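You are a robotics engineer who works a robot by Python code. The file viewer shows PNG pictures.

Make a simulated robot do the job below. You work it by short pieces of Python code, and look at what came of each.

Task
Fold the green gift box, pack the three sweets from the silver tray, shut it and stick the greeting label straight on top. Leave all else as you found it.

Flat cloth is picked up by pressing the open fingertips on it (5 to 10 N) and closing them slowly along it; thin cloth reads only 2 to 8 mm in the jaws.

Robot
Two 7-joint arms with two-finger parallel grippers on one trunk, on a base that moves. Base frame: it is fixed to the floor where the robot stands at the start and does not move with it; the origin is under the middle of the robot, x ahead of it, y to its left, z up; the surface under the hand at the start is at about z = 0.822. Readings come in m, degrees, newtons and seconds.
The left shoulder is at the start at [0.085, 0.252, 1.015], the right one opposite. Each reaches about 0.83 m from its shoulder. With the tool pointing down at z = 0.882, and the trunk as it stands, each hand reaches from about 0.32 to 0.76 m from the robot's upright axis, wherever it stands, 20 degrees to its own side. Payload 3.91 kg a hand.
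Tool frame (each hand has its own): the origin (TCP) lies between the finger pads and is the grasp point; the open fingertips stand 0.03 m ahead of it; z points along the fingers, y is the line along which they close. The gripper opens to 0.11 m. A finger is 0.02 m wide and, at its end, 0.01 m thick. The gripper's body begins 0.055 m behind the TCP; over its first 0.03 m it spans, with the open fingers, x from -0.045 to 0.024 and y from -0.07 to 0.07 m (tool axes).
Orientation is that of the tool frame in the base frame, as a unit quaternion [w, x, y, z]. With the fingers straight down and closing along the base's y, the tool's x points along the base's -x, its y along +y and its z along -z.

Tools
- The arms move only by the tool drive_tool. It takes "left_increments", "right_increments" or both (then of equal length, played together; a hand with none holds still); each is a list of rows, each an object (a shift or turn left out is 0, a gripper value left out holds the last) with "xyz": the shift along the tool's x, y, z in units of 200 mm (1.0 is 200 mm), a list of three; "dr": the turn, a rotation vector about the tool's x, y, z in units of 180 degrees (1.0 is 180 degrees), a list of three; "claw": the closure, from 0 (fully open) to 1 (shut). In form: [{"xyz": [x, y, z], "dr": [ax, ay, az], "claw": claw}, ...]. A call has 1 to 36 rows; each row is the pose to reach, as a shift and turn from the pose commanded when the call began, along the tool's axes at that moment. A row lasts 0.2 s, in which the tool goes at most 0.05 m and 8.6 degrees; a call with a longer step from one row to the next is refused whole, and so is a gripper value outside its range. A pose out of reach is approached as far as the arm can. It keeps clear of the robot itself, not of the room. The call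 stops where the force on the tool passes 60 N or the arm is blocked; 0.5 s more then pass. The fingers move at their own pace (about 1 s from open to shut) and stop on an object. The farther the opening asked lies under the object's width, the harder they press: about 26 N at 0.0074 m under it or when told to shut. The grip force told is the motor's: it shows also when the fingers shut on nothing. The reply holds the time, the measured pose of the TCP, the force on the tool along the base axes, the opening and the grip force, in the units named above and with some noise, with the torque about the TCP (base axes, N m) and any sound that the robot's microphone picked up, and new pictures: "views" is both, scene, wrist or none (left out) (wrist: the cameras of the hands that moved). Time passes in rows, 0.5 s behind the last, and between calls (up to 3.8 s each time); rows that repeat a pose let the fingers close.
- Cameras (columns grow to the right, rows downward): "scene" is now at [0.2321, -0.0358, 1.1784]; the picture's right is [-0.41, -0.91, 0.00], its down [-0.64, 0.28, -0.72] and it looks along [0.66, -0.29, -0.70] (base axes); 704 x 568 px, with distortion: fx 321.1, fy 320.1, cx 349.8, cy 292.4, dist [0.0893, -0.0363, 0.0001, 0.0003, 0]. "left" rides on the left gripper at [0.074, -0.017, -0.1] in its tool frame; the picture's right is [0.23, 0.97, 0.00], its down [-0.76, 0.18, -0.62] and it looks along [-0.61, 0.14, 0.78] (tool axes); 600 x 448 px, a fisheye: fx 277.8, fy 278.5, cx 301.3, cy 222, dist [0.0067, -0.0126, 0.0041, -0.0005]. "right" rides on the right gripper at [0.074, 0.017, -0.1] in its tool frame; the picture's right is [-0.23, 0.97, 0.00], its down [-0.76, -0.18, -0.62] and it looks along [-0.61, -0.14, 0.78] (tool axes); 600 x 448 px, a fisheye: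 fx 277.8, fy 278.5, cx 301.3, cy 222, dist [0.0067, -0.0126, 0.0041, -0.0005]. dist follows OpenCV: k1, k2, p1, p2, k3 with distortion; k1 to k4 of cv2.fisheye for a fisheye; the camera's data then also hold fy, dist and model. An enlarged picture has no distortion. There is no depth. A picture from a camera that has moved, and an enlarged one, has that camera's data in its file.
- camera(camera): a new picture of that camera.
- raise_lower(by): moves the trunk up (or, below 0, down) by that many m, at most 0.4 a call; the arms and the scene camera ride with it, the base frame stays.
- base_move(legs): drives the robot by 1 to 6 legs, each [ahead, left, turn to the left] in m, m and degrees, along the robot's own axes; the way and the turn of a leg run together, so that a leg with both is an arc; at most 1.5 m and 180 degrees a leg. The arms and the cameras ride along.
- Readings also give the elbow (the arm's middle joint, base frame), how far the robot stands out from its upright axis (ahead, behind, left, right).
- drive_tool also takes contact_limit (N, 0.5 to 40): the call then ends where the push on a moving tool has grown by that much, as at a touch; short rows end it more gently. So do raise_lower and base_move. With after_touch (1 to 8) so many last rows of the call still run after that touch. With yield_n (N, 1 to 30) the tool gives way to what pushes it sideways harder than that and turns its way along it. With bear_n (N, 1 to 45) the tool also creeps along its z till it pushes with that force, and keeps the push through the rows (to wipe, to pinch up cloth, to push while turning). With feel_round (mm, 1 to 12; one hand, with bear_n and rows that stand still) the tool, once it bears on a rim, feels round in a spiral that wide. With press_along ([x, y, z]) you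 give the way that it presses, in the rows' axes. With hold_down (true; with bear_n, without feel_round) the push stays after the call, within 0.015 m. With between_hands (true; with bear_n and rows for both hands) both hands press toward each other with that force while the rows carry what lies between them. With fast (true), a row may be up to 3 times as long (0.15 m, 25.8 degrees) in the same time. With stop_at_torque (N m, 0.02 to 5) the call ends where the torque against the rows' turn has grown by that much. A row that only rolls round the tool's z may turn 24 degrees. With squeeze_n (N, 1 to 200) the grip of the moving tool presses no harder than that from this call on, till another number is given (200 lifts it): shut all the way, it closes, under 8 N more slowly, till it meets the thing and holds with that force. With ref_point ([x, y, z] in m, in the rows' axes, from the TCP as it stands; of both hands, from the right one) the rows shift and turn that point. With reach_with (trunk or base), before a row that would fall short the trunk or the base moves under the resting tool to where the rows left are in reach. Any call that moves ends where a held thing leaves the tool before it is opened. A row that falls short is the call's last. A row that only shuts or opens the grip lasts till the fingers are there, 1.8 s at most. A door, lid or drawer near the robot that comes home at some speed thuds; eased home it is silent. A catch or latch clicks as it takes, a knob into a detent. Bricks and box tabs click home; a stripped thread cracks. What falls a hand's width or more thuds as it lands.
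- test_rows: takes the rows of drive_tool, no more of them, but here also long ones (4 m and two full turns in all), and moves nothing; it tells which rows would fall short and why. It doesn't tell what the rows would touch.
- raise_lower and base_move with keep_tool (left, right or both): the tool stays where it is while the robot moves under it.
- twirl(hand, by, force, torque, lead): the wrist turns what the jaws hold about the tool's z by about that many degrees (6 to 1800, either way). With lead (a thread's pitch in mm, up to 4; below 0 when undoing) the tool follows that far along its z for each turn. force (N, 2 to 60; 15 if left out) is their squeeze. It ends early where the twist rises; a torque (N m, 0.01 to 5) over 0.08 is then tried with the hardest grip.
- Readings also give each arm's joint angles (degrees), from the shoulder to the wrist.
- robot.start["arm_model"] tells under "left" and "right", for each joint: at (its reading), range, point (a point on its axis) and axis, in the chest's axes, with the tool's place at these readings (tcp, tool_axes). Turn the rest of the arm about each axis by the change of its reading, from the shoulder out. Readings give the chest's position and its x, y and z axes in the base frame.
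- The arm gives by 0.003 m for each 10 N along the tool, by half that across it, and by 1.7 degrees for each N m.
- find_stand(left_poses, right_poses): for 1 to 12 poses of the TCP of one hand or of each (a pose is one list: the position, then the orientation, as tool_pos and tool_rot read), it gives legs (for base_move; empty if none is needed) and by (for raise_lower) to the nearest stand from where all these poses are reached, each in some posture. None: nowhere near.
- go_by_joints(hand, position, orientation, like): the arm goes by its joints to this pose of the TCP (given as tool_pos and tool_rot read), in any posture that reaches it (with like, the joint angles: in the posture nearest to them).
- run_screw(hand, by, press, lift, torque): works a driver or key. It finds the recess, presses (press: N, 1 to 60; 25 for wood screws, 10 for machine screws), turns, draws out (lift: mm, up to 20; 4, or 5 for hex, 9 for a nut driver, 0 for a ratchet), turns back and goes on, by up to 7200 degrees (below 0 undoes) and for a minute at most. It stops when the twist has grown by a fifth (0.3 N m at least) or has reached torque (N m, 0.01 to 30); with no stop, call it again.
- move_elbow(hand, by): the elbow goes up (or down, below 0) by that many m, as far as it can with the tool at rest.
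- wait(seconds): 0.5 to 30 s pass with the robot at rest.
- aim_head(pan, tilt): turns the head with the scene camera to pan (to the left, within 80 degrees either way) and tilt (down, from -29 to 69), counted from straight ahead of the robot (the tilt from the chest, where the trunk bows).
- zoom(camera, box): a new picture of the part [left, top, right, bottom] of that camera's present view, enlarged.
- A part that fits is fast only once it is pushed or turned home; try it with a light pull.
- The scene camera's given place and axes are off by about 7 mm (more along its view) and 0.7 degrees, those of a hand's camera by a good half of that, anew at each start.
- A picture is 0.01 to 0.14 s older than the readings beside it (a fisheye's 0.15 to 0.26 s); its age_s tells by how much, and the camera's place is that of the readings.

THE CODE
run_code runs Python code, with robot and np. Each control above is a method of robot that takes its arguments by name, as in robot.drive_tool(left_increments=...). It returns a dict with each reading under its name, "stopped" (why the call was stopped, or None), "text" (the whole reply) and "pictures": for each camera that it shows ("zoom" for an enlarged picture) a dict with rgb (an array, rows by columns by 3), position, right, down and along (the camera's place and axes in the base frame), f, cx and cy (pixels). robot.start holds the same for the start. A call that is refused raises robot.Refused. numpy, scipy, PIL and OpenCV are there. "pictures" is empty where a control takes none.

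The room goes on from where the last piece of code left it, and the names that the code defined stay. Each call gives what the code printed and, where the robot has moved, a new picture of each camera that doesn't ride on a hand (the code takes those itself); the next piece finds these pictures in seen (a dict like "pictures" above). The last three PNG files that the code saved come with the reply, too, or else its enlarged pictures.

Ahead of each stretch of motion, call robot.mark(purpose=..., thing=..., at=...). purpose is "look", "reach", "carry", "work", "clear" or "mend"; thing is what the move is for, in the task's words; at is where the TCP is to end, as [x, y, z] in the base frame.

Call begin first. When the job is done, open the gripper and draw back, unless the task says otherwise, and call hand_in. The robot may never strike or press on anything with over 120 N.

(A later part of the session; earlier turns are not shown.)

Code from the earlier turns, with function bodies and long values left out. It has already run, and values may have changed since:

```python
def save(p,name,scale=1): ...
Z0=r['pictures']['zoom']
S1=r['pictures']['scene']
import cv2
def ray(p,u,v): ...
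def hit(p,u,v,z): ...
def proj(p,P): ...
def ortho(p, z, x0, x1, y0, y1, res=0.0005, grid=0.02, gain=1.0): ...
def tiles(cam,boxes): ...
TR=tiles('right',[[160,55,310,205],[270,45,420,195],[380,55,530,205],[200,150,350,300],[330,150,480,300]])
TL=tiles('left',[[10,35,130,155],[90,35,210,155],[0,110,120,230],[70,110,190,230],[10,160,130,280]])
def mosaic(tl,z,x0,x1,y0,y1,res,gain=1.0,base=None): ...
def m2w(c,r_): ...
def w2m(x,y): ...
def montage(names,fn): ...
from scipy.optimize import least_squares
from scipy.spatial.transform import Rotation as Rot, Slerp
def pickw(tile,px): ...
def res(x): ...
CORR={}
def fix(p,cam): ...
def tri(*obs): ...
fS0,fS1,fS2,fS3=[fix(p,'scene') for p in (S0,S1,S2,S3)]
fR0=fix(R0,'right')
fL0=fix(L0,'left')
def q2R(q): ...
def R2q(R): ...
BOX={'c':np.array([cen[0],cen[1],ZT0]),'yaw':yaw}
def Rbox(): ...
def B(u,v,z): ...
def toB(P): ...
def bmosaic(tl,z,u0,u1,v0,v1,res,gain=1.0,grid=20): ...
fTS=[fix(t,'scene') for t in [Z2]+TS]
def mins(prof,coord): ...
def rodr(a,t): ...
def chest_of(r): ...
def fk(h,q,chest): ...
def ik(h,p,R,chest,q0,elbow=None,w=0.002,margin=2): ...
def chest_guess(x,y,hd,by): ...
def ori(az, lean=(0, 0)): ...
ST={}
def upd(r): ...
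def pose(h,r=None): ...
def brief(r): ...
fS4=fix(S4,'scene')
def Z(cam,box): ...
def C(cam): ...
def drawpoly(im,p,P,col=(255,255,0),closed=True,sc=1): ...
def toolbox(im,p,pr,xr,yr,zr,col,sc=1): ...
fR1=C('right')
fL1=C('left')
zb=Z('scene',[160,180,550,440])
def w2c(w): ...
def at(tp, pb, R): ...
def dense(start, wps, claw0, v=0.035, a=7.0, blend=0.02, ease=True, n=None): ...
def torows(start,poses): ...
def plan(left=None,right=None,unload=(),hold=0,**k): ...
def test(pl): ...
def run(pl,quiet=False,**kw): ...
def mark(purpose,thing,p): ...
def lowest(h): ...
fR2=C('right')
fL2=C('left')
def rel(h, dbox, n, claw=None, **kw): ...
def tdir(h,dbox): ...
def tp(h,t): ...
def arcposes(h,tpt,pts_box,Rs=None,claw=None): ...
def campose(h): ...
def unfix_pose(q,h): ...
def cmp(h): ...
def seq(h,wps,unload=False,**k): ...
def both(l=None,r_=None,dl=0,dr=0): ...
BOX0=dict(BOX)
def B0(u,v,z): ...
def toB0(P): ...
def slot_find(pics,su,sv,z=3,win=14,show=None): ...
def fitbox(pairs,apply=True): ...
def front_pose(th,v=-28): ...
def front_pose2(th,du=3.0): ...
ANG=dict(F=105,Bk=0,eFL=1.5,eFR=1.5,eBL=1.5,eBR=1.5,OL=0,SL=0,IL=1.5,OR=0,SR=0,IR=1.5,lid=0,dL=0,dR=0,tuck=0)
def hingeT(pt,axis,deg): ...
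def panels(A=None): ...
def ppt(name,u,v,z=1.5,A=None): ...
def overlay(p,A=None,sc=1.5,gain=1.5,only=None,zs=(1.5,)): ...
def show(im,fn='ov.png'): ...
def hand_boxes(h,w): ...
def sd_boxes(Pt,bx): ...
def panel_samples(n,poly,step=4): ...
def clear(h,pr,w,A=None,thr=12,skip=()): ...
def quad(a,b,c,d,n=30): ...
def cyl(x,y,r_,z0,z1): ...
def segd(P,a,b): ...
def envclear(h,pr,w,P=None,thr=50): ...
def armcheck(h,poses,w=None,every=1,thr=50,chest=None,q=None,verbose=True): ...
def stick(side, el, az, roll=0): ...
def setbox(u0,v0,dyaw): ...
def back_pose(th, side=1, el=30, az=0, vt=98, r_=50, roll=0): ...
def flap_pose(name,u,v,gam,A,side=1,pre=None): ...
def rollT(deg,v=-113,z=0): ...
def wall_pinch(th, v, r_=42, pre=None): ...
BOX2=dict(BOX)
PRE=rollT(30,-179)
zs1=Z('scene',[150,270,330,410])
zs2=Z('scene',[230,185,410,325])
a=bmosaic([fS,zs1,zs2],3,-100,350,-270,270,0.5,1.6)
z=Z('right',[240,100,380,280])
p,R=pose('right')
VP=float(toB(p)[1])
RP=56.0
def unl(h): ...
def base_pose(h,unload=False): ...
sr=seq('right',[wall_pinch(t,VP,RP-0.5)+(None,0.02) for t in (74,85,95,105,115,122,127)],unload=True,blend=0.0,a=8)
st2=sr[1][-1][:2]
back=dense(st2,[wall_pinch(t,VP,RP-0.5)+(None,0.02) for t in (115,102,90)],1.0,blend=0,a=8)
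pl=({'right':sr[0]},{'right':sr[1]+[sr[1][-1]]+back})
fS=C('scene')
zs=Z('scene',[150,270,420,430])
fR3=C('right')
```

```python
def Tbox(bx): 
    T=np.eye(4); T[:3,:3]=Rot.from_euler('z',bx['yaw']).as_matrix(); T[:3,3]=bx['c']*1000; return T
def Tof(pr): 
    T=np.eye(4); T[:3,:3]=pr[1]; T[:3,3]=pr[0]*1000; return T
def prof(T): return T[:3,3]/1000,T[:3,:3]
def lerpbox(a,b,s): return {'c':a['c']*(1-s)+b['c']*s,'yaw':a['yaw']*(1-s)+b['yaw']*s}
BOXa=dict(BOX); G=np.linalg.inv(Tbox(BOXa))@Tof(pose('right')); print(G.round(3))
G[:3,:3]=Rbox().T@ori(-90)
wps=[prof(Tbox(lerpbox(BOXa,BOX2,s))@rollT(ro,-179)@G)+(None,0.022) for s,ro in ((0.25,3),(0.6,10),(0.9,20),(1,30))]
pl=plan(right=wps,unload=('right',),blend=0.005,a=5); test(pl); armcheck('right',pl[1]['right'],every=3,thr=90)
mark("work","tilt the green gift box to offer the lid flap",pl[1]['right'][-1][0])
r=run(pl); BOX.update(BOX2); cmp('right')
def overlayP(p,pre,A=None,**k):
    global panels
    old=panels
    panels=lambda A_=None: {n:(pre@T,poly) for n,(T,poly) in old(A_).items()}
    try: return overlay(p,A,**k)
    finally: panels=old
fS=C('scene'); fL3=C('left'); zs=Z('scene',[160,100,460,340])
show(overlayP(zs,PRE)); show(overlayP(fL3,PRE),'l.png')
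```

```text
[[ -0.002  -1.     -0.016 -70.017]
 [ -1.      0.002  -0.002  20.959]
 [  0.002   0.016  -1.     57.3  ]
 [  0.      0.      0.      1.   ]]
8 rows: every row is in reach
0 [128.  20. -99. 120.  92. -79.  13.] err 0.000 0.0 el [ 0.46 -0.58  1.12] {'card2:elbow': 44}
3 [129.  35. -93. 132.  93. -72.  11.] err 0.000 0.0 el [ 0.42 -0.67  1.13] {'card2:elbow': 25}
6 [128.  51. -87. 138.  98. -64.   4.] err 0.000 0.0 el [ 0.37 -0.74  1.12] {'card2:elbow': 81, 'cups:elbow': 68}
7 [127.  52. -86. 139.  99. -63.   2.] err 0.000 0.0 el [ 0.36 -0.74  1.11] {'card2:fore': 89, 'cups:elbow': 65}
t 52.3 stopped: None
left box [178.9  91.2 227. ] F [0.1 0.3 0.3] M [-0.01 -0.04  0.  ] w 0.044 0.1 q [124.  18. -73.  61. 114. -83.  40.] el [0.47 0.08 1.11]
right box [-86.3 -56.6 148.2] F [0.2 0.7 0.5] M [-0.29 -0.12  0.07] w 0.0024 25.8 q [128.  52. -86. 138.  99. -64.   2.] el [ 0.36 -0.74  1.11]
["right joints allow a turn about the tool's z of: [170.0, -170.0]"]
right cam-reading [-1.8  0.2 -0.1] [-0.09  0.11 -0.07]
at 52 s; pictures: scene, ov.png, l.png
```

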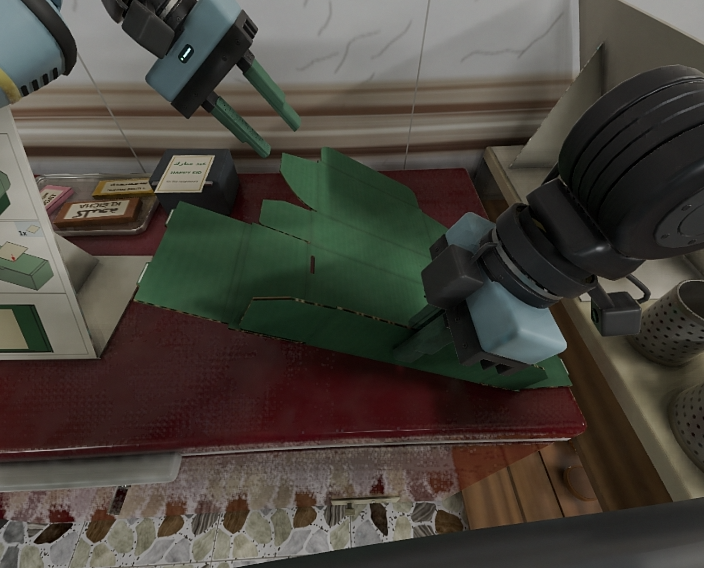

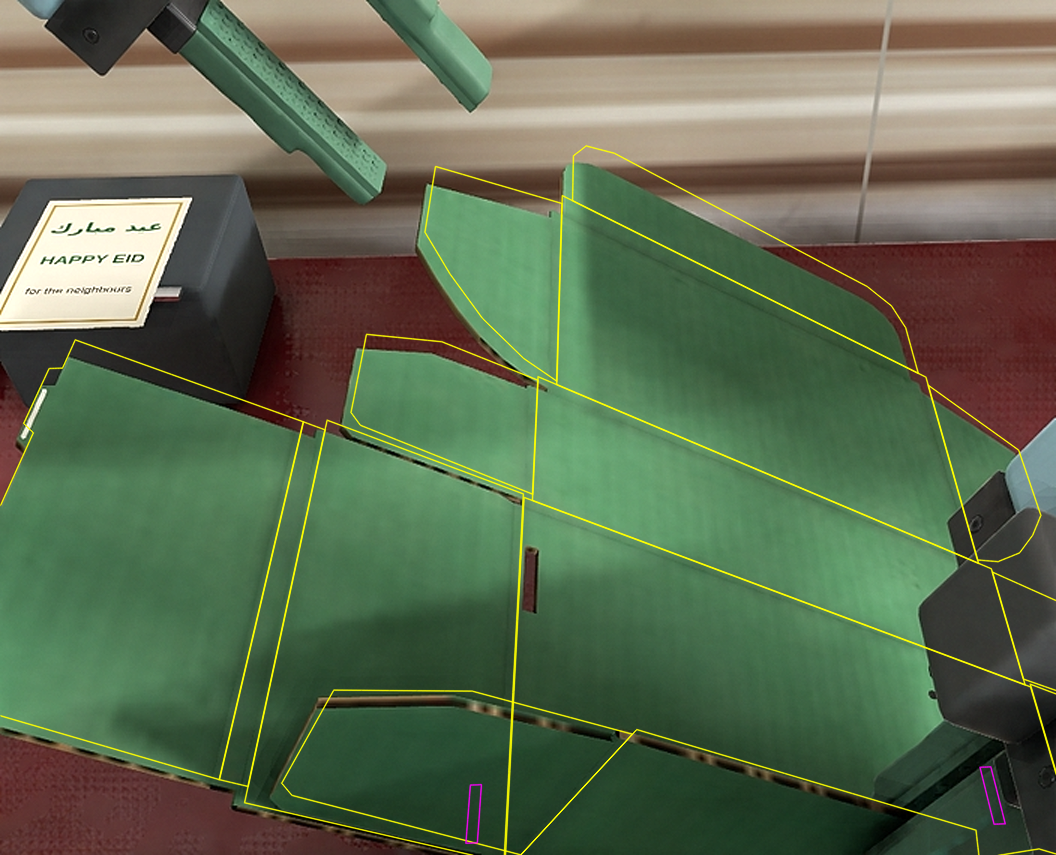

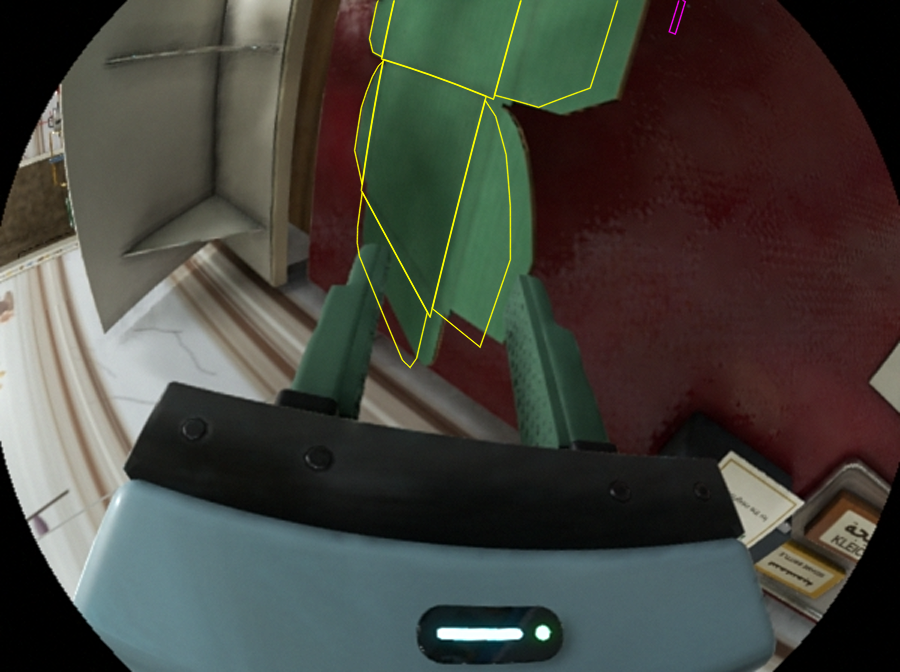

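```python
def unfix(q,h):
    dp,dr=CORR[h]; R2=np.array([q['right'],q['down'],q['along']]).T; Rc=R2@Rot.from_rotvec(dr).as_matrix().T
    p=dict(q); p['position']=q['position']-Rc@dp; p['right'],p['down'],p['along']=Rc.T; return p
BOXk=dict(BOX); BOX.update(BOX0)
views=[('scene',[fix(Z0,'scene')]),('scene',fTS),('scene',[fix(S1,'scene')]),('scene',[fS3]),('scene',[fS4]),('scene',[zb]),('right',[fR0]+[fix(t,'right') for t in TR]),('right',[fR1]),('right',[fR2]),('left',[fL0]+[fix(t,'left') for t in TL]),('left',[fL1]),('left',[fL2])]
O=[]
for cam,pics in views:
    raw=unfix(pics[0],cam); Rc=np.array([raw['right'],raw['down'],raw['along']]).T; R2=np.array([pics[0]['right'],pics[0]['down'],pics[0]['along']]).T
    got=[]
    for su in (-35.2,35.2):
        for sv in (107,-107):
            s=slot_find(pics,su,sv)
            if s:
                d=B(s[0],s[1],3)-pics[0]['position']; O.append((cam,raw['position'],Rc,R2.T@d/np.linalg.norm(d),su,sv)); got.append(np.round([s[0]-su,s[1]-sv],1).tolist())
    print(cam,got)
cidx={'scene':0,'right':1,'left':2}
def res2(x):
    cp=x[:18].reshape(3,6); du,dv,dy,sc,dz=x[18:]; out=[]
    for cam,pos,Rc,dc,su,sv in O:
        k=cp[cidx[cam]]; o=pos+Rc@k[:3]; d=Rc@Rot.from_rotvec(k[3:]).apply(dc)
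        P=B(du+sc*(su*np.cos(dy)-sv*np.sin(dy)),dv+sc*(su*np.sin(dy)+sv*np.cos(dy)),3+dz); e=P-o; out+=list((e-d*(e@d))/0.0006)
    for j,(a,b) in enumerate(((0.005,0.5),(0.003,0.3),(0.003,0.3))): out+=list(cp[j,:3]/a)+list(cp[j,3:]/np.radians(b))
    out+=[dz/0.7,(sc-1)/0.01]
    return np.array(out)
s2=least_squares(res2,np.r_[np.zeros(18),0,0,0,1,0]); print(s2.cost,len(O)); print(s2.x[:18].reshape(3,6)*np.array([1000]*3+[57.3]*3)); print(s2.x[18:])
print({k:(v[0]*1000,v[1]*57.3) for k,v in CORR.items()})
print((res2(s2.x)[:3*len(O)].reshape(-1,3)*0.6).round(1).T)
BOX.update(BOXk)
```

```text
scene [[-0.5, 0.5], [-0.3, 0.6], [-0.2, 0.5], [-0.3, 0.3]]
scene [[-0.1, 0.1], [-0.1, 0.0], [0.0, 0.1], [-0.1, -0.0]]
scene [[-3.3, 2.7], [-3.0, 2.8]]
scene [[0.8, -2.5], [2.5, -4.0], [0.9, -2.5]]
scene [[1.3, -2.6], [1.4, -3.6], [1.8, -2.6], [1.6, -3.8]]
scene [[-0.2, 1.7], [0.0, 1.9], [-0.1, 1.8], [0.1, 1.9]]
right [[-0.4, -0.2], [0.0, -0.0], [0.1, 0.0]]
right [[-3.1, 0.4], [-3.4, 0.5]]
right [[-5.2, -0.3], [-6.4, -0.2]]
left [[-0.2, 0.1], [0.0, -0.0], [0.2, 0.2], [-0.1, 0.0]]
left [[0.0, 0.6], [1.2, 0.3], [0.6, 0.6], [1.3, 0.3]]
left [[-2.1, -5.0], [-1.3, -4.7], [-1.2, -9.3]]
17.046650605571582 39
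[[ 5.7705  3.0228  5.0647 -0.1996 -0.7168 -0.7394]
 [-1.8498  1.7917 -3.7367  0.6523  0.1914  0.1101]
 [ 0.4637 -3.0639 -1.7013 -0.032   0.2596 -0.006 ]]
[-2.5786 -0.8653  0.0053  1.0016 -0.0645]
{'scene': (array([3.2299, 2.0424, 6.7788]), array([-0.1042, -0.6589, -0.501 ])), 'right': (array([ 0.6363,  1.0058, -2.5093]), array([ 0.3501, -0.0414,  0.3136])), 'left': (array([0.8374, 0.0067, 0.3867]), array([-0.0971,  0.1497,  0.1614]))}
[[ 0.1  0.   0.1  0.2  0.2  0.3  0.2  0.4 -0.1 -0.3  0.1 -0.5  0.2 -0.1  0.2 -0.1  0.4 -0.1 -0.3 -0.  -0.3 -0.1 -0.3 -0.2 -0.7 -0.4  0.3  0.6 -0.1 -0.  -0.2
   0.2  0.6 -0.2  0.1 -0.2 -0.4 -0.1  0.4]
 [ 0.  -0.   0.1  0.2  0.   0.1  0.1  0.2  0.1  0.  -0.1  0.2 -0.1 -0.1  0.2 -0.1  0.4 -0.3 -0.7 -0.3 -0.6 -0.1 -0.  -0.1  0.3  0.1  0.1  0.   0.1 -0.   0.
   0.  -0.  -0.1  0.1 -0.   0.2 -0.   0.1]
 [ 0.1  0.   0.1  0.   0.1  0.1  0.2  0.2 -0.1 -0.3  0.1 -0.6  0.2 -0.  -0.  -0.1  0.  -0.1  0.1 -0.1  0.  -0.1 -0.1 -0.1 -0.1 -0.2  0.2  0.6 -0.1  0.  -0.1
   0.1  0.1  0.   0.  -0.1  0.1 -0.  -0.2]]
at 52 s; pictures: none, as the robot has not moved
```

```python
zs_raw=unfix(zs,'scene'); l_raw=unfix(fL3,'left')
for nm,j in cidx.items(): k=s2.x[:18].reshape(3,6)[j]; CORR[nm]=(k[:3].copy(),k[3:].copy())
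BOX['c']=B(-2.8,-0.9,0); BOX2=dict(BOX)
zs=fix(zs_raw,'scene'); fL3=fix(l_raw,'left')
pk=[(zs,(237,158.5),(428,184)),(zs,(189,158.5),(417,246)),(zs,(256,102.5),(551,217)),(zs,(114,172.5),(357,349)),(zs,(130,110),(527,384)),
    (fL3,(256,102.5),(452,311)),(fL3,(114,172.5),(620,98)),(fL3,(130,110),(504,102)),(fL3,(127.5,147),(566,114))]
def sagT(x): 
    T=np.eye(4); T[:3,:3]=Rot.from_rotvec(np.radians(x[3:])).as_matrix(); c=np.array([190,110,0.]); T[:3,3]=c-T[:3,:3]@c+x[:3]; return PRE@T
def f(x):
    out=[]
    for p,(a,b),px in pk: out+=list(proj(p,B(*(sagT(x)@np.array([a,b,3,1.]))[:3]))[0]-((np.array(px)+0.5)/1.5-0.5))
    return np.r_[out,x[3:]/3]
s=least_squares(f,np.zeros(6)); print(s.x,np.abs(s.fun).max()); PRE2=sagT(s.x)
show(np.hstack([overlayP(zs,PRE2,sc=1)[:448],overlayP(fL3,PRE2,sc=1)]))
A=dict(F=90,Bk=0,dL=20); gp=flap_pose('dL',208,139,0,A,pre=PRE2); print(toB(gp[0]),toB(pose('left')[0]))
```

```text
[ 0.1866  1.0419 -8.4568 -2.3066  1.4339 -0.3088] 6.369943907643062
[208.6629  93.7763 162.0863] [192.8585 125.7052 227.    ]
at 52 s; pictures: ov.png
```

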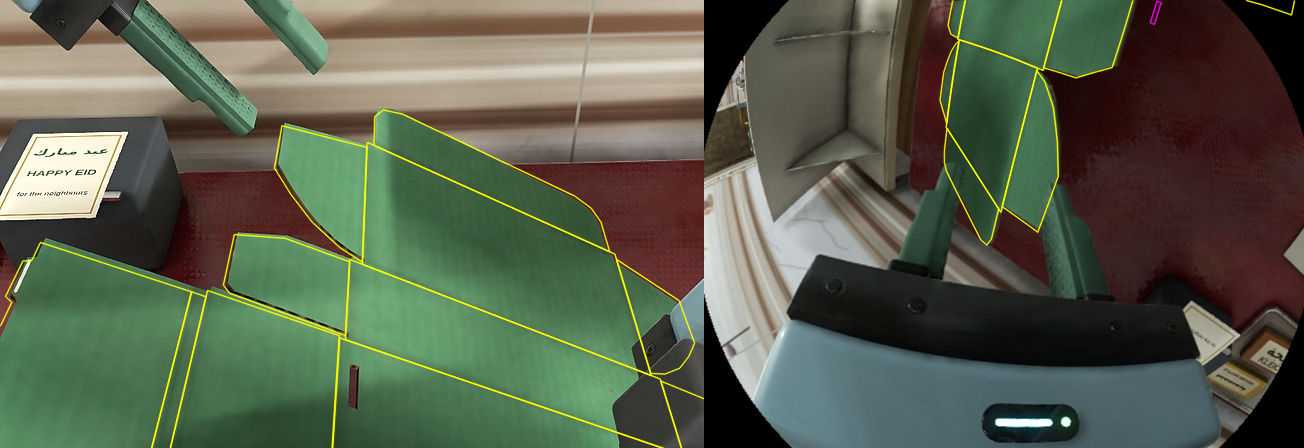

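```python
nup=Rbox()@(PRE2@panels(A)['dL'][0])[:3,2]
off=-0.007*nup
sl=seq('left',[(gp[0]-gp[1][:,2]*0.058+off,gp[1],w2c(52),0.02),(gp[0]+off,gp[1],None,0.02)],blend=0.008)
cl=[(gp[0]+off*0.8,gp[1],w2c(40)),(gp[0]+off*0.4,gp[1],w2c(20)),(gp[0],gp[1],1.0),(gp[0],gp[1],1.0)]
pl=({'left':sl[0]},{'left':sl[1]+cl}); test(pl); armcheck('left',pl[1]['left'],every=3,thr=90)
old=panels; panels=lambda A_=None: {n:(PRE2@T,poly) for n,(T,poly) in old(A_).items()}
for i,x in enumerate(pl[1]['left']): print(i,round(110*(1-x[2])),clear('left',x,max(3,110*(1-x[2])),thr=15))
panels=old
```

```text
10 rows: every row is in reach
0 [123.  18. -73.  59. 114. -83.  38.] err 0.000 0.0 el [0.47 0.08 1.11] {'card:fore': 50}
3 [118.  16. -73.  56. 114. -79.  35.] err 0.000 0.0 el [0.47 0.07 1.08] {'card:fore': 28}
6 [117.  15. -73.  56. 113. -77.  35.] err 0.000 0.0 el [0.47 0.06 1.07] {'card:fore': 35}
9 [118.  14. -73.  56. 113. -77.  36.] err 0.000 0.0 el [0.47 0.06 1.07] {'card:fore': 39}
0 46 {}
1 51 {}
2 52 {'dL:f+': 12.3}
3 52 {'dL:f+': 12.3}
4 52 {'dL:F+': 12.3}
5 52 {'dL:F+': 12.3}
6 40 {'lid:f-': 14.3, 'dL:F+': 4.9}
7 20 {'lid:f-': 8.2, 'dL:F+': -7.9}
8 0 {'lid:f-': 5.2, 'dL:f+': -6.2}
9 0 {'lid:f-': 5.2, 'dL:f+': -6.2}
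at 52 s; pictures: scene
```

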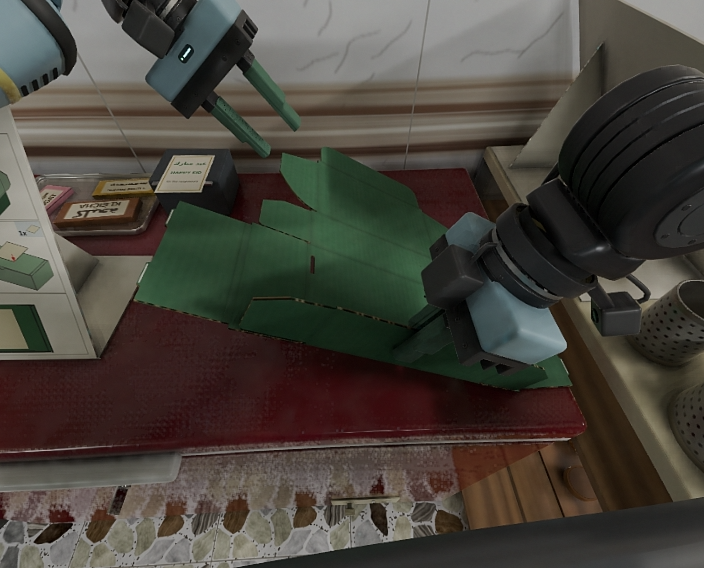

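```python
pl=({'left':sl[0]},{'left':sl[1]+[sl[1][-1]]+cl})
mark("reach","left flap of the green gift box's lid",gp[0])
r=run(pl); cmp('left')
fS=C('scene'); fL3=C('left'); zs=Z('scene',[160,100,460,340])
show(np.hstack([overlayP(zs,PRE2,A,sc=1)[:448],overlayP(fL3,PRE2,A,sc=1)]))
```

```text
t 55.2 stopped: None
left box [207.4  92.8 162.7] F [ 1.5  1.1 -0.1] M [-0.07 -0.03  0.06] w 0.0021 26.0 q [117.  14. -73.  57. 113. -77.  36.] el [0.47 0.06 1.07]
right box [-65.5 -33.9 148.1] F [-0.6 -0.5  0.4] M [-0.2  -0.1  -0.02] w 0.0024 25.6 q [128.  52. -86. 139.  99. -64.   2.] el [ 0.37 -0.75  1.12]
["left joints allow a turn about the tool's z of: [210.0, -140.0]"]
left cam-reading [-1.4  1.3 -2.1] [-0.11 -0.04  0.21]
at 55 s; pictures: scene, ov.png
```

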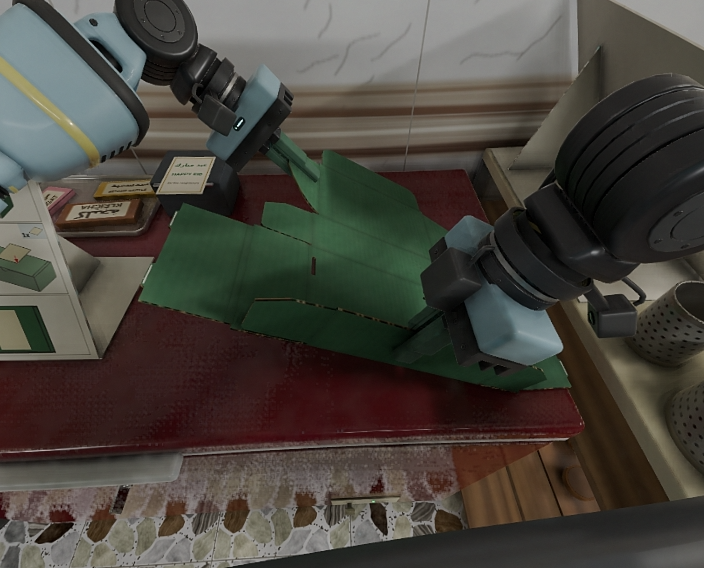

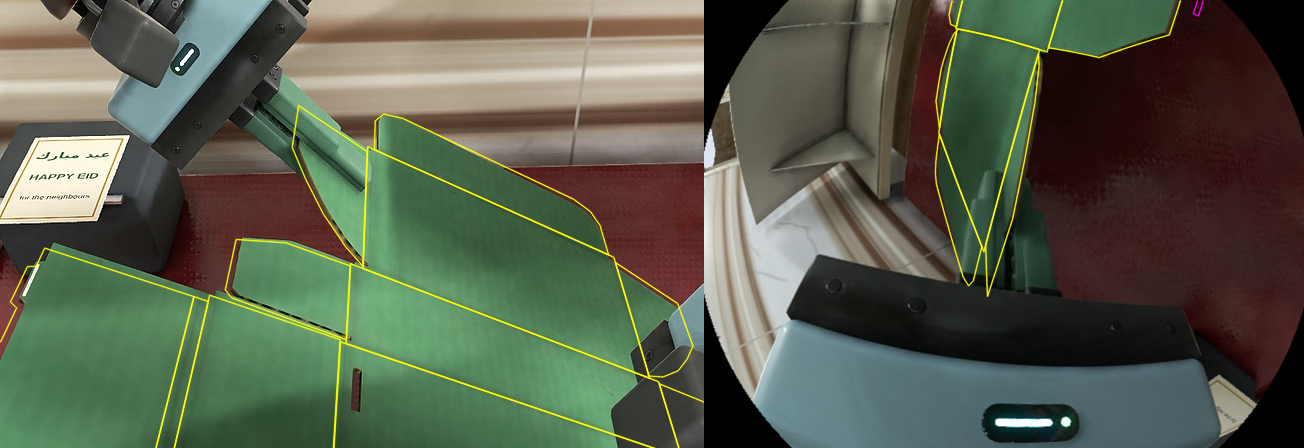

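```python
G=np.eye(4); G[:3,:3]=Rbox().T@ori(-90); G[:3,3]=[-67.2,21.9,58.0]
def chainL(ro,al,th,lam,be,gam=0):
    pre=rollT(ro,-179)@hingeT((-67,0),(0,-1,0),al)
    return flap_pose('dL',208,139,gam,dict(Bk=th,lid=lam,dL=be),pre=pre)
p0=chainL(30,0,0,0,17.7); pl0=pose('left'); dP=pl0[0]-p0[0]; dR=Rot.from_matrix(pl0[1]@p0[1].T).as_rotvec(); print(dP*1000,np.degrees(dR))
wl=[];wr=[]
for s in np.linspace(0,1,11)[1:]:
    ro=30*(1-s); p,R=chainL(ro,20*s,10*s,8*s,17.7+(42-17.7)*s)
    wl.append((p+dP*(1-s),Rot.from_rotvec(dR*(1-s)).as_matrix()@R,1.0)); wr.append(prof(Tbox(BOX)@rollT(ro+0.7*s,-179+200*s**4)@G)+(1.0,))
# even rows with eased ends
def ease_rows(fn,n):
    w=np.ones(n); w[0]=0.5; w[-1]=0.4; return [fn(s) for s in np.cumsum(w)/w.sum()]
def fl(s):
    p,R=chainL(30*(1-s),20*s,10*s,8*s,17.7+(42-17.7)*s); return (p+dP*(1-s),Rot.from_rotvec(dR*(1-s)).as_matrix()@R,1.0)
def fr(s): return prof(Tbox(BOX)@rollT(30*(1-s),-179)@G)+(1.0,)
pl=({'left':pose('left'),'right':pose('right')},{'left':ease_rows(fl,10),'right':ease_rows(fr,10)})
print(toB(fr(0)[0]),toB(pose('right')[0]))
test(pl); armcheck('left',pl[1]['left'],every=2,thr=90); armcheck('right',pl[1]['right'],every=2,thr=90); print(toB(fl(1)[0]))
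```

```text
[-0.2093  4.2563 -6.3456] [0.2492 1.7497 0.376 ]
[-67.2    -34.0155 150.6795] [-65.4596 -33.9231 148.1   ]
10 rows: every row is in reach
0 [117.  15. -73.  58. 112. -76.  34.] err 0.000 0.0 el [0.47 0.06 1.07] {'card:fore': 39}
2 [115.  19. -72.  66. 110. -71.  30.] err 0.000 0.0 el [0.46 0.08 1.06] {'card:fore': 34}
4 [112.  24. -71.  76. 106. -64.  28.] err 0.000 0.0 el [0.45 0.11 1.05] {'card:fore': 31}
6 [109.  30. -71.  86. 100. -55.  28.] err 0.000 0.0 el [0.44 0.15 1.04] {'card:fore': 33}
8 [106.  37. -71.  97.  91. -45.  31.] err 0.000 0.0 el [0.42 0.18 1.02] {'card:fore': 42}
9 [105.  38. -71. 100.  88. -43.  33.] err 0.000 0.0 el [0.41 0.19 1.02] {'card:fore': 45}
0 [128.  51. -87. 138.  98. -64.   4.] err 0.000 0.0 el [ 0.37 -0.74  1.12] {'card2:elbow': 82, 'cups:elbow': 69}
2 [129.  43. -90. 136.  95. -68.   9.] err 0.000 0.0 el [ 0.4  -0.7   1.12] {'card2:elbow': 49}
4 [129.  36. -93. 133.  93. -72.  12.] err 0.000 0.0 el [ 0.42 -0.67  1.13] {'card2:elbow': 27}
6 [129.  29. -96. 129.  92. -76.  15.] err 0.000 0.0 el [ 0.44 -0.63  1.13] {'card2:elbow': 22}
8 [ 129.   23. -100.  125.   92.  -79.   17.] err 0.000 0.0 el [ 0.45 -0.6   1.13] {'card2:elbow': 35}
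9 [ 129.   21. -100.  124.   92.  -80.   17.] err 0.000 0.0 el [ 0.46 -0.59  1.12] {'card2:elbow': 39}
[160.0628 129.6248 145.8668]
at 55 s; pictures: scene
```

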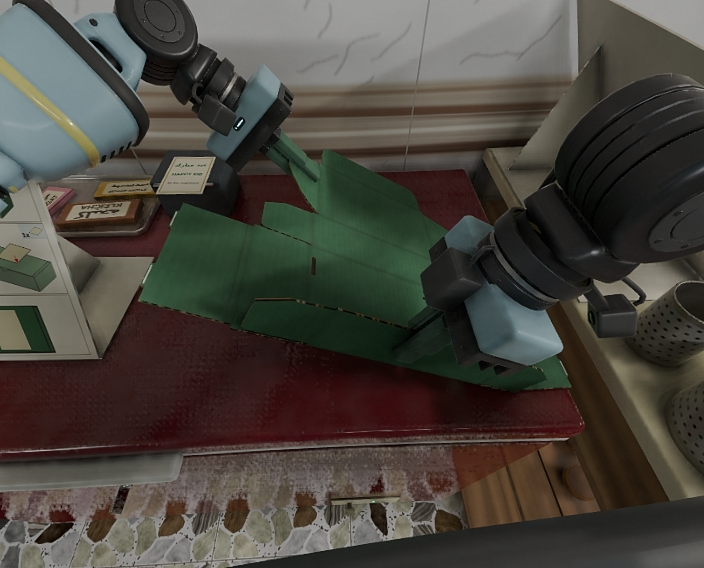

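```python
dPr=pose('right')[0]-fr(0)[0]
def fr2(s): x=fr(s); return (x[0]+dPr*(1-s),x[1],1.0)
pl=({'left':pose('left'),'right':pose('right')},{'left':ease_rows(fl,10),'right':ease_rows(fr2,10)})
mark("work","lay the green gift box level with its lid up",fr2(1)[0])
r=run(pl)
PRE3=hingeT((-67,0),(0,-1,0),20); A=dict(F=110,Bk=10,lid=8,dL=42)
fS=C('scene'); fL3=C('left'); zs=Z('scene',[130,110,560,440])
show(overlayP(zs,PRE3,A))
```

```text
t 57.7 stopped: None
left box [159.3 129.1 143.7] F [-1.6  1.6 -0.1] M [ 0.17  0.24 -0.33] w 0.0021 26.1 q [106.  39. -73. 100.  90. -42.  32.] el [0.41 0.19 1.02]
right box [-69.2  20.   60.5] F [ 1.6 -1.4  0.4] M [ 0.04 -0.21 -0.25] w 0.0024 26.2 q [ 129.   22. -100.  125.   92.  -79.   18.] el [ 0.46 -0.59  1.12]
["left joints allow a turn about the tool's z of: [200.0, -140.0]", "right joints allow a turn about the tool's z of: [150.0, -190.0]"]
at 58 s; pictures: scene, ov.png
```

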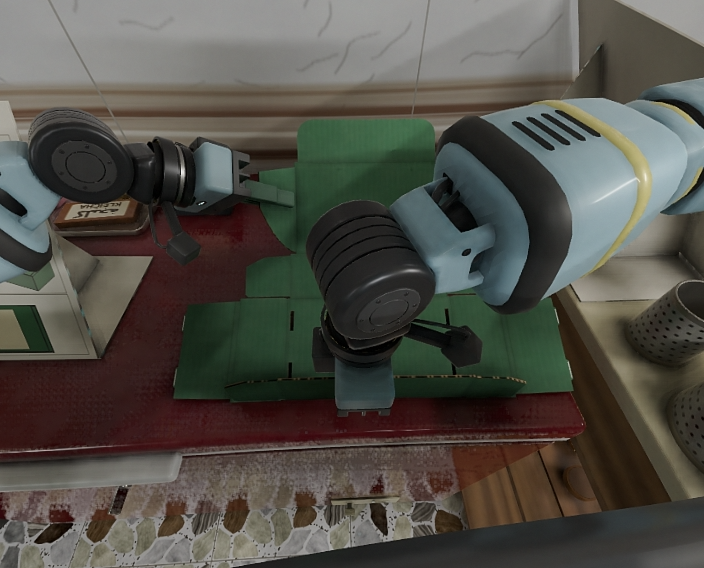

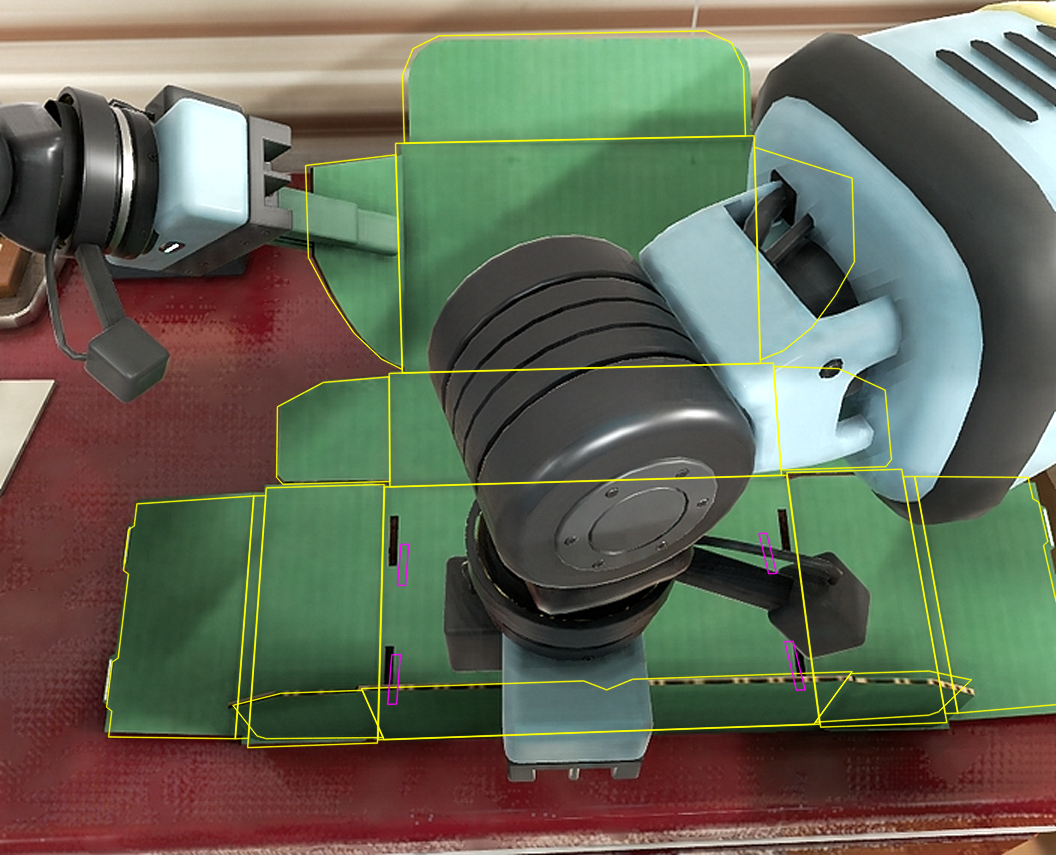

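```python
pR,RR_=pose('right'); RH=ori(180,(-32,0))
HT=(0,0,30)
sr=seq('right',[(pR+np.array([0,0,0.002]),RR_,w2c(45)),(pR+np.array([0,0,0.055]),ori(-95),w2c(60),0.025),at(HT,(-38,-15,88),ori(-140,(-16,0)))+(w2c(90),),at(HT,(-22,-42,58),ori(-175,(-30,0)))+(0.0,),at(HT,(-5,-45,22),RH)+(0.0,0.018)],blend=0.012,a=7.5)
def back_grip(th,lam,be,gam=0): return flap_pose('dL',208,139,gam,dict(Bk=th,lid=lam,dL=be))
sl=seq('left',[back_grip(45,0,46)+(1.0,)],v=0.007,blend=0)
pl=both(sl,sr,dl=7); test(pl); armcheck('left',pl[1]['left'],every=4,thr=90); armcheck('right',pl[1]['right'],every=2,thr=90)
for i,x in enumerate(pl[1]['right']): print(i,round(110*(1-x[2])),toB(x[0]).round(0),clear('right',x,max(3,110*(1-x[2])),dict(F=80,Bk=45),thr=12))
```

```text
19 rows: every row is in reach
0 [106.  38. -73. 100.  90. -42.  32.] err 0.000 0.0 el [0.41 0.19 1.02] {'card:fore': 44}
4 [106.  38. -73. 100.  90. -42.  32.] err 0.000 0.0 el [0.41 0.19 1.02] {'card:fore': 44}
8 [105.  39. -75. 103.  83. -39.  36.] err 0.000 0.0 el [0.41 0.19 1.02] {'card:fore': 49}
12 [103.  40. -76. 107.  71. -37.  43.] err 0.000 0.0 el [0.4  0.2  1.01] {'card:fore': 55}
16 [103.  40. -76. 107.  71. -37.  43.] err 0.000 0.0 el [0.4  0.2  1.01] {'card:fore': 55}
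18 [103.  40. -76. 107.  71. -37.  43.] err 0.000 0.0 el [0.4  0.2  1.01] {'card:fore': 55}
0 [ 129.   22. -100.  126.   92.  -79.   18.] err 0.000 0.0 el [ 0.46 -0.6   1.13] {'card2:elbow': 36}
2 [131.  22. -98. 125.  95. -81.  19.] err 0.000 0.0 el [ 0.45 -0.6   1.14] {'card2:elbow': 39}
4 [135.  23. -95. 126.  99. -83.  26.] err 0.000 0.0 el [ 0.45 -0.6   1.16] {'card2:elbow': 45}
6 [137.  25. -97. 129.  95. -82.  42.] err 0.000 0.0 el [ 0.44 -0.61  1.17] {'card2:elbow': 44}
8 [138.  27. -98. 132.  90. -82.  58.] err 0.000 0.0 el [ 0.44 -0.62  1.17] {'card2:elbow': 46}
10 [139.  27. -99. 135.  85. -84.  74.] err 0.000 0.0 el [ 0.43 -0.63  1.18] {'card2:elbow': 48}
12 [ 138.   29. -102.  139.   76.  -85.   91.] err 0.000 0.0 el [ 0.43 -0.63  1.17] {'card2:elbow': 40}
14 [ 135.   29. -104.  142.   68.  -89.  108.] err 0.000 0.0 el [ 0.44 -0.64  1.15] {'card2:elbow': 31}
16 [ 131.   29. -107.  142.   59.  -91.  118.] err 0.000 0.0 el [ 0.44 -0.64  1.13] {'card2:elbow': 22}
18 [ 129.   29. -110.  141.   54.  -90.  120.] err 0.000 0.0 el [ 0.44 -0.64  1.12] {'card2:elbow': 18}
0 14 [-69.  20.  61.] {'F:F+': -3.8}
1 41 [-69.  20.  64.] {'F:F+': 9.7}
2 51 [-69.  20.  83.] {}
3 58 [-69.  20. 107.] {}
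4 63 [-67.  16. 116.] {}
5 68 [-63.  11. 116.] {}
6 72 [-60.   5. 116.] {}
7 77 [-56.   0. 116.] {}
8 82 [-53.  -5. 116.] {}
9 86 [-49. -11. 117.] {'F:f+': 11.3}
10 91 [-46. -16. 115.] {'F:f+': 7.4}
11 95 [-44. -21. 109.] {'F:f+': 6.6}
12 99 [-42. -27. 103.] {'F:f+': 11.9}
13 103 [-40. -32.  96.] {}
14 107 [-39. -37.  90.] {}
15 110 [-36. -42.  81.] {}
16 110 [-29. -43.  66.] {}
17 110 [-23. -45.  53.] {}
18 110 [-21. -45.  47.] {}
at 58 s; pictures: scene
```

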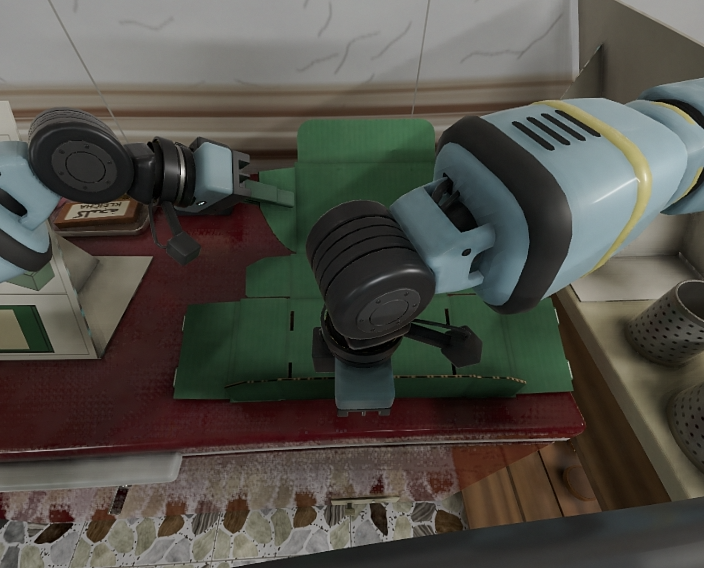

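```python
sr=seq('right',[(pR+np.array([0,0,0.002]),RR_,w2c(45)),(pR+np.array([0,0,0.055]),ori(-95),w2c(60),0.025),at(HT,(-28,8,90),ori(-140,(-16,0)))+(w2c(90),),at(HT,(-18,-3,58),ori(-175,(-30,0)))+(0.0,),at(HT,(-5,-5,22),RH)+(0.0,0.018)],blend=0.012,a=7.5)
pl=both(sl,sr,dl=7); test(pl); armcheck('right',pl[1]['right'],every=6,thr=90)
print([clear('right',x,max(3,110*(1-x[2])),dict(F=85,Bk=45),thr=10) for x in pl[1]['right'][3:]])
mark("reach","hold the base of the green gift box",sr[1][-1][0])
r=run(pl)
fS=C('scene'); fL3=C('left'); fR3=C('right'); A=dict(F=90,Bk=45,dL=46)
show(np.hstack([overlay(fL3,A,sc=1.2),overlay(fR3,A,sc=1.2)]))
```

```text
19 rows: every row is in reach
0 [ 129.   22. -100.  126.   92.  -79.   18.] err 0.000 0.0 el [ 0.46 -0.6   1.13] {'card2:elbow': 36}
6 [137.  24. -96. 127.  95. -82.  41.] err 0.000 0.0 el [ 0.44 -0.61  1.17] {'card2:elbow': 48}
12 [ 138.   23. -101.  133.   78.  -85.   91.] err 0.000 0.0 el [ 0.44 -0.6   1.17] {'card2:elbow': 51}
18 [ 130.   21. -109.  136.   57.  -90.  123.] err 0.000 0.0 el [ 0.46 -0.59  1.12] {'card2:elbow': 38}
[{}, {}, {}, {}, {}, {}, {}, {'F:f+': 9.5}, {'F:f+': 9.4}, {}, {}, {}, {}, {}, {}, {}]
t 62.6 stopped: None
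left box [147.7 127.6 120.8] F [-0.6  0.   0.2] M [-0.21  0.27  0.03] w 0.0022 26.0 q [103.  40. -76. 107.  70. -37.  45.] el [0.4  0.2  1.01]
right box [-20.2  -2.8  46.6] F [-0.2 -0.  -0.7] M [0.   0.   0.02] w 0.11 0.1 q [ 130.   20. -110.  135.   57.  -88.  123.] el [ 0.46 -0.59  1.13]
["left joints allow a turn about the tool's z of: [360.0, -170.0]", "right joints allow a turn about the tool's z of: [70.0, -210.0]"]
at 63 s; pictures: scene, ov.png
```

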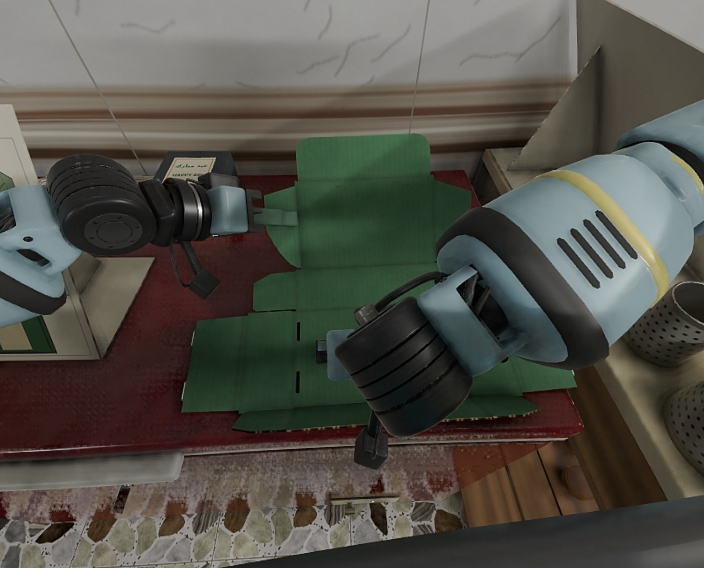

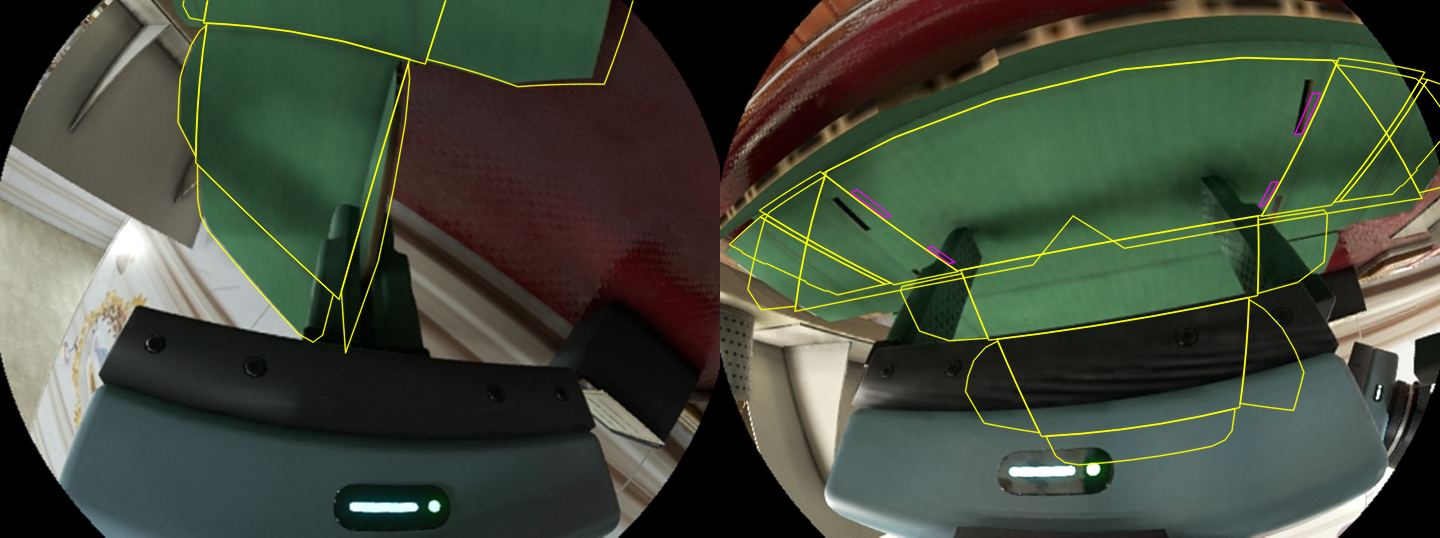

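```python
mark("work","hold the base of the green gift box down",B(-20,-3,34))
p,R=pose('right'); dz=np.array([0,0,-0.011])
r=run(({'right':(p,R)},{'right':[(p+dz*s,R,0.0) for s in (0.35,0.7,0.9,1,1)]}),bear_n=26,hold_down=True,press_along=tdir('right',(0,0,-1)))
print(lowest('right'))
fS=C('scene'); fL3=C('left'); fR3=C('right'); zs=Z('scene',[160,230,420,440])
for su in (-35.2,35.2):
    for sv in (107,-107): print(su,sv,slot_find([zs],su,sv,win=20),slot_find([fR3],su,sv,win=20))
show(overlay(zs,A)); show(np.hstack([overlay(fL3,A,sc=1.2),overlay(fR3,A,sc=1.2)]),'w.png')
```

```text
t 63.8 stopped: None
left box [144.6 126.3 114.7] F [-4.7 -2.8 -9. ] M [-0.24  0.15  0.14] w 0.0022 25.7 q [103.  40. -76. 107.  69. -37.  45.] el [0.4  0.2  1.01]
right box [-18.5  -2.6  36.8] F [ 3.3 -0.1 23.1] M [ 0.01 -0.28 -0.16] w 0.1094 0.1 q [ 129.   20. -112.  134.   54.  -89.  124.] el [ 0.46 -0.59  1.12]
["right joints allow a turn about the tool's z of: [70.0, -190.0]"]
6.011228096856613
-35.2 107 (np.float64(-44.021800000000006), np.float64(98.6226)) None
-35.2 -107 None None
35.2 107 (np.float64(28.468105192178015), np.float64(100.89716790289953)) None
35.2 -107 None None
at 64 s; pictures: scene, ov.png, w.png
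```

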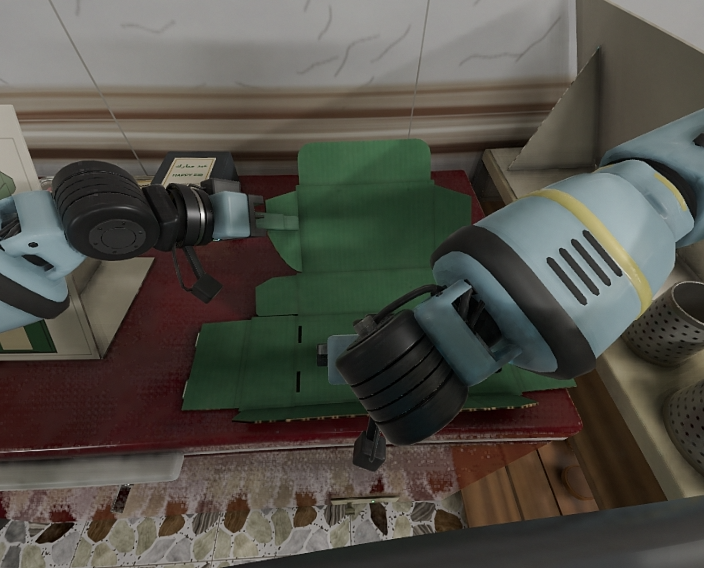

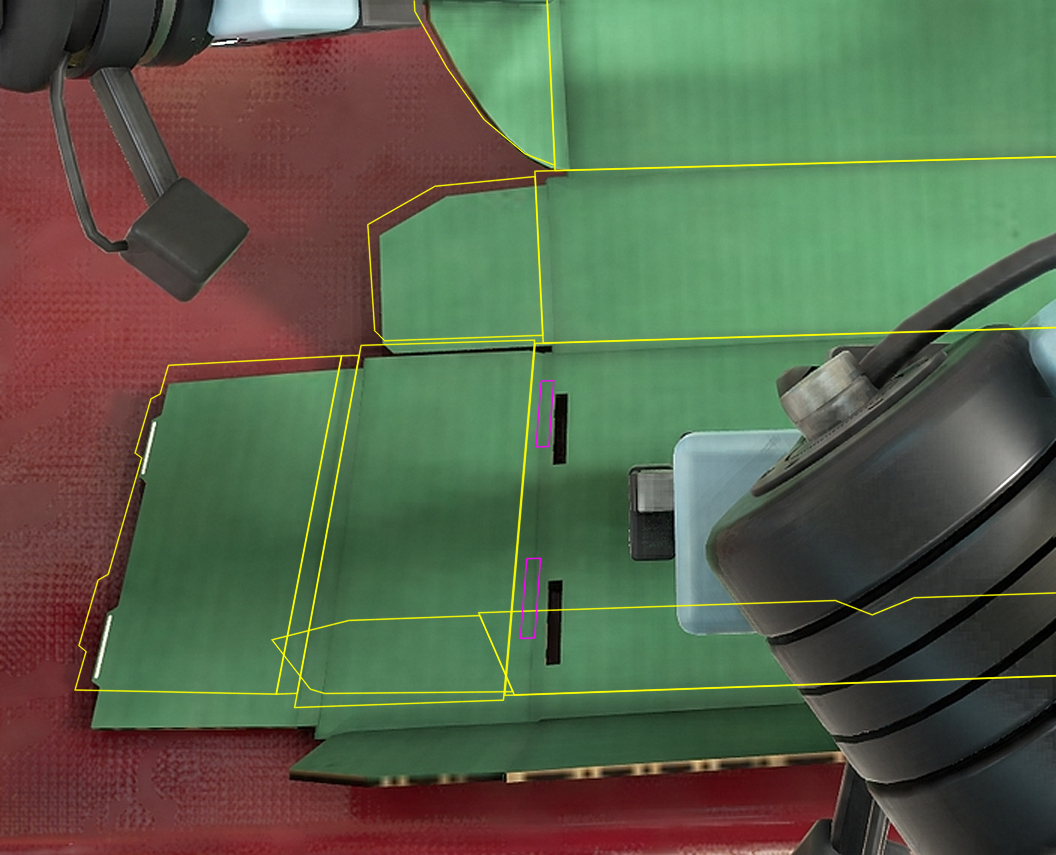

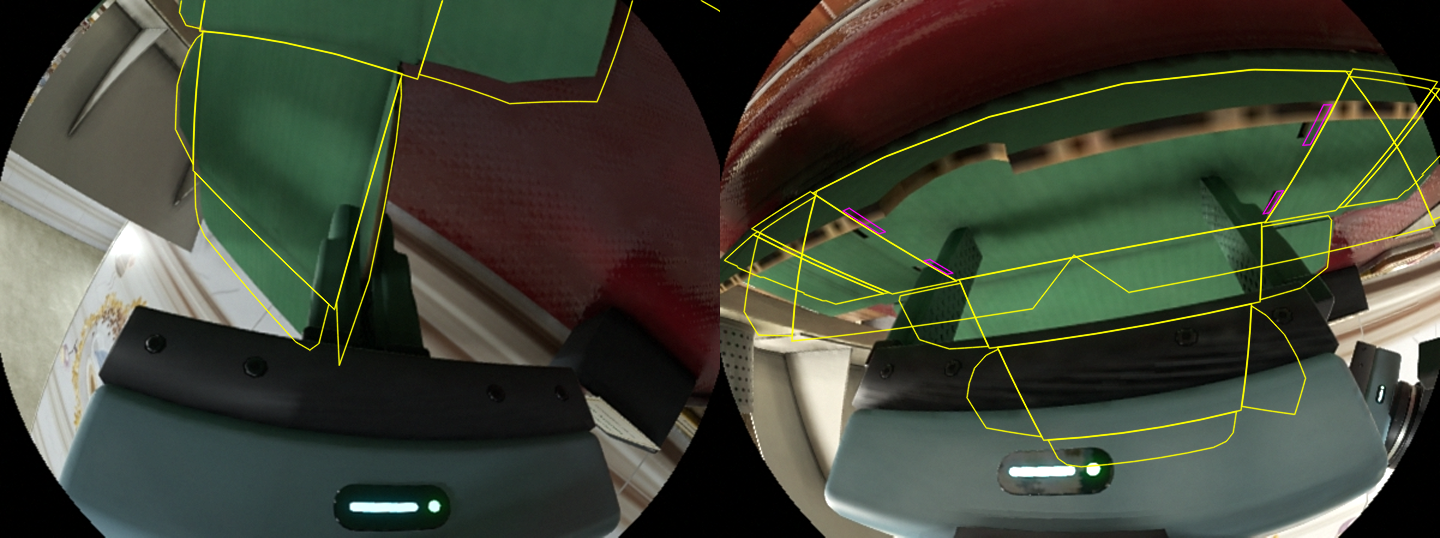

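```python
zs2=Z('scene',[230,120,490,330]); zs1=Z('scene',[170,280,370,440])
def marks(p,pts_,sc=1.5,gain=1.5):
    im=cv2.resize(p['rgb'],None,fx=sc,fy=sc,interpolation=cv2.INTER_CUBIC); im=np.clip(im.astype(float)*gain,0,255).astype(np.uint8); return im
show(marks(zs2,[]),'a.png'); show(marks(zs1,[]),'b.png'); show(marks(fR3,[],gain=2),'c.png')
```

```text
at 64 s; pictures: a.png, b.png, c.png
```

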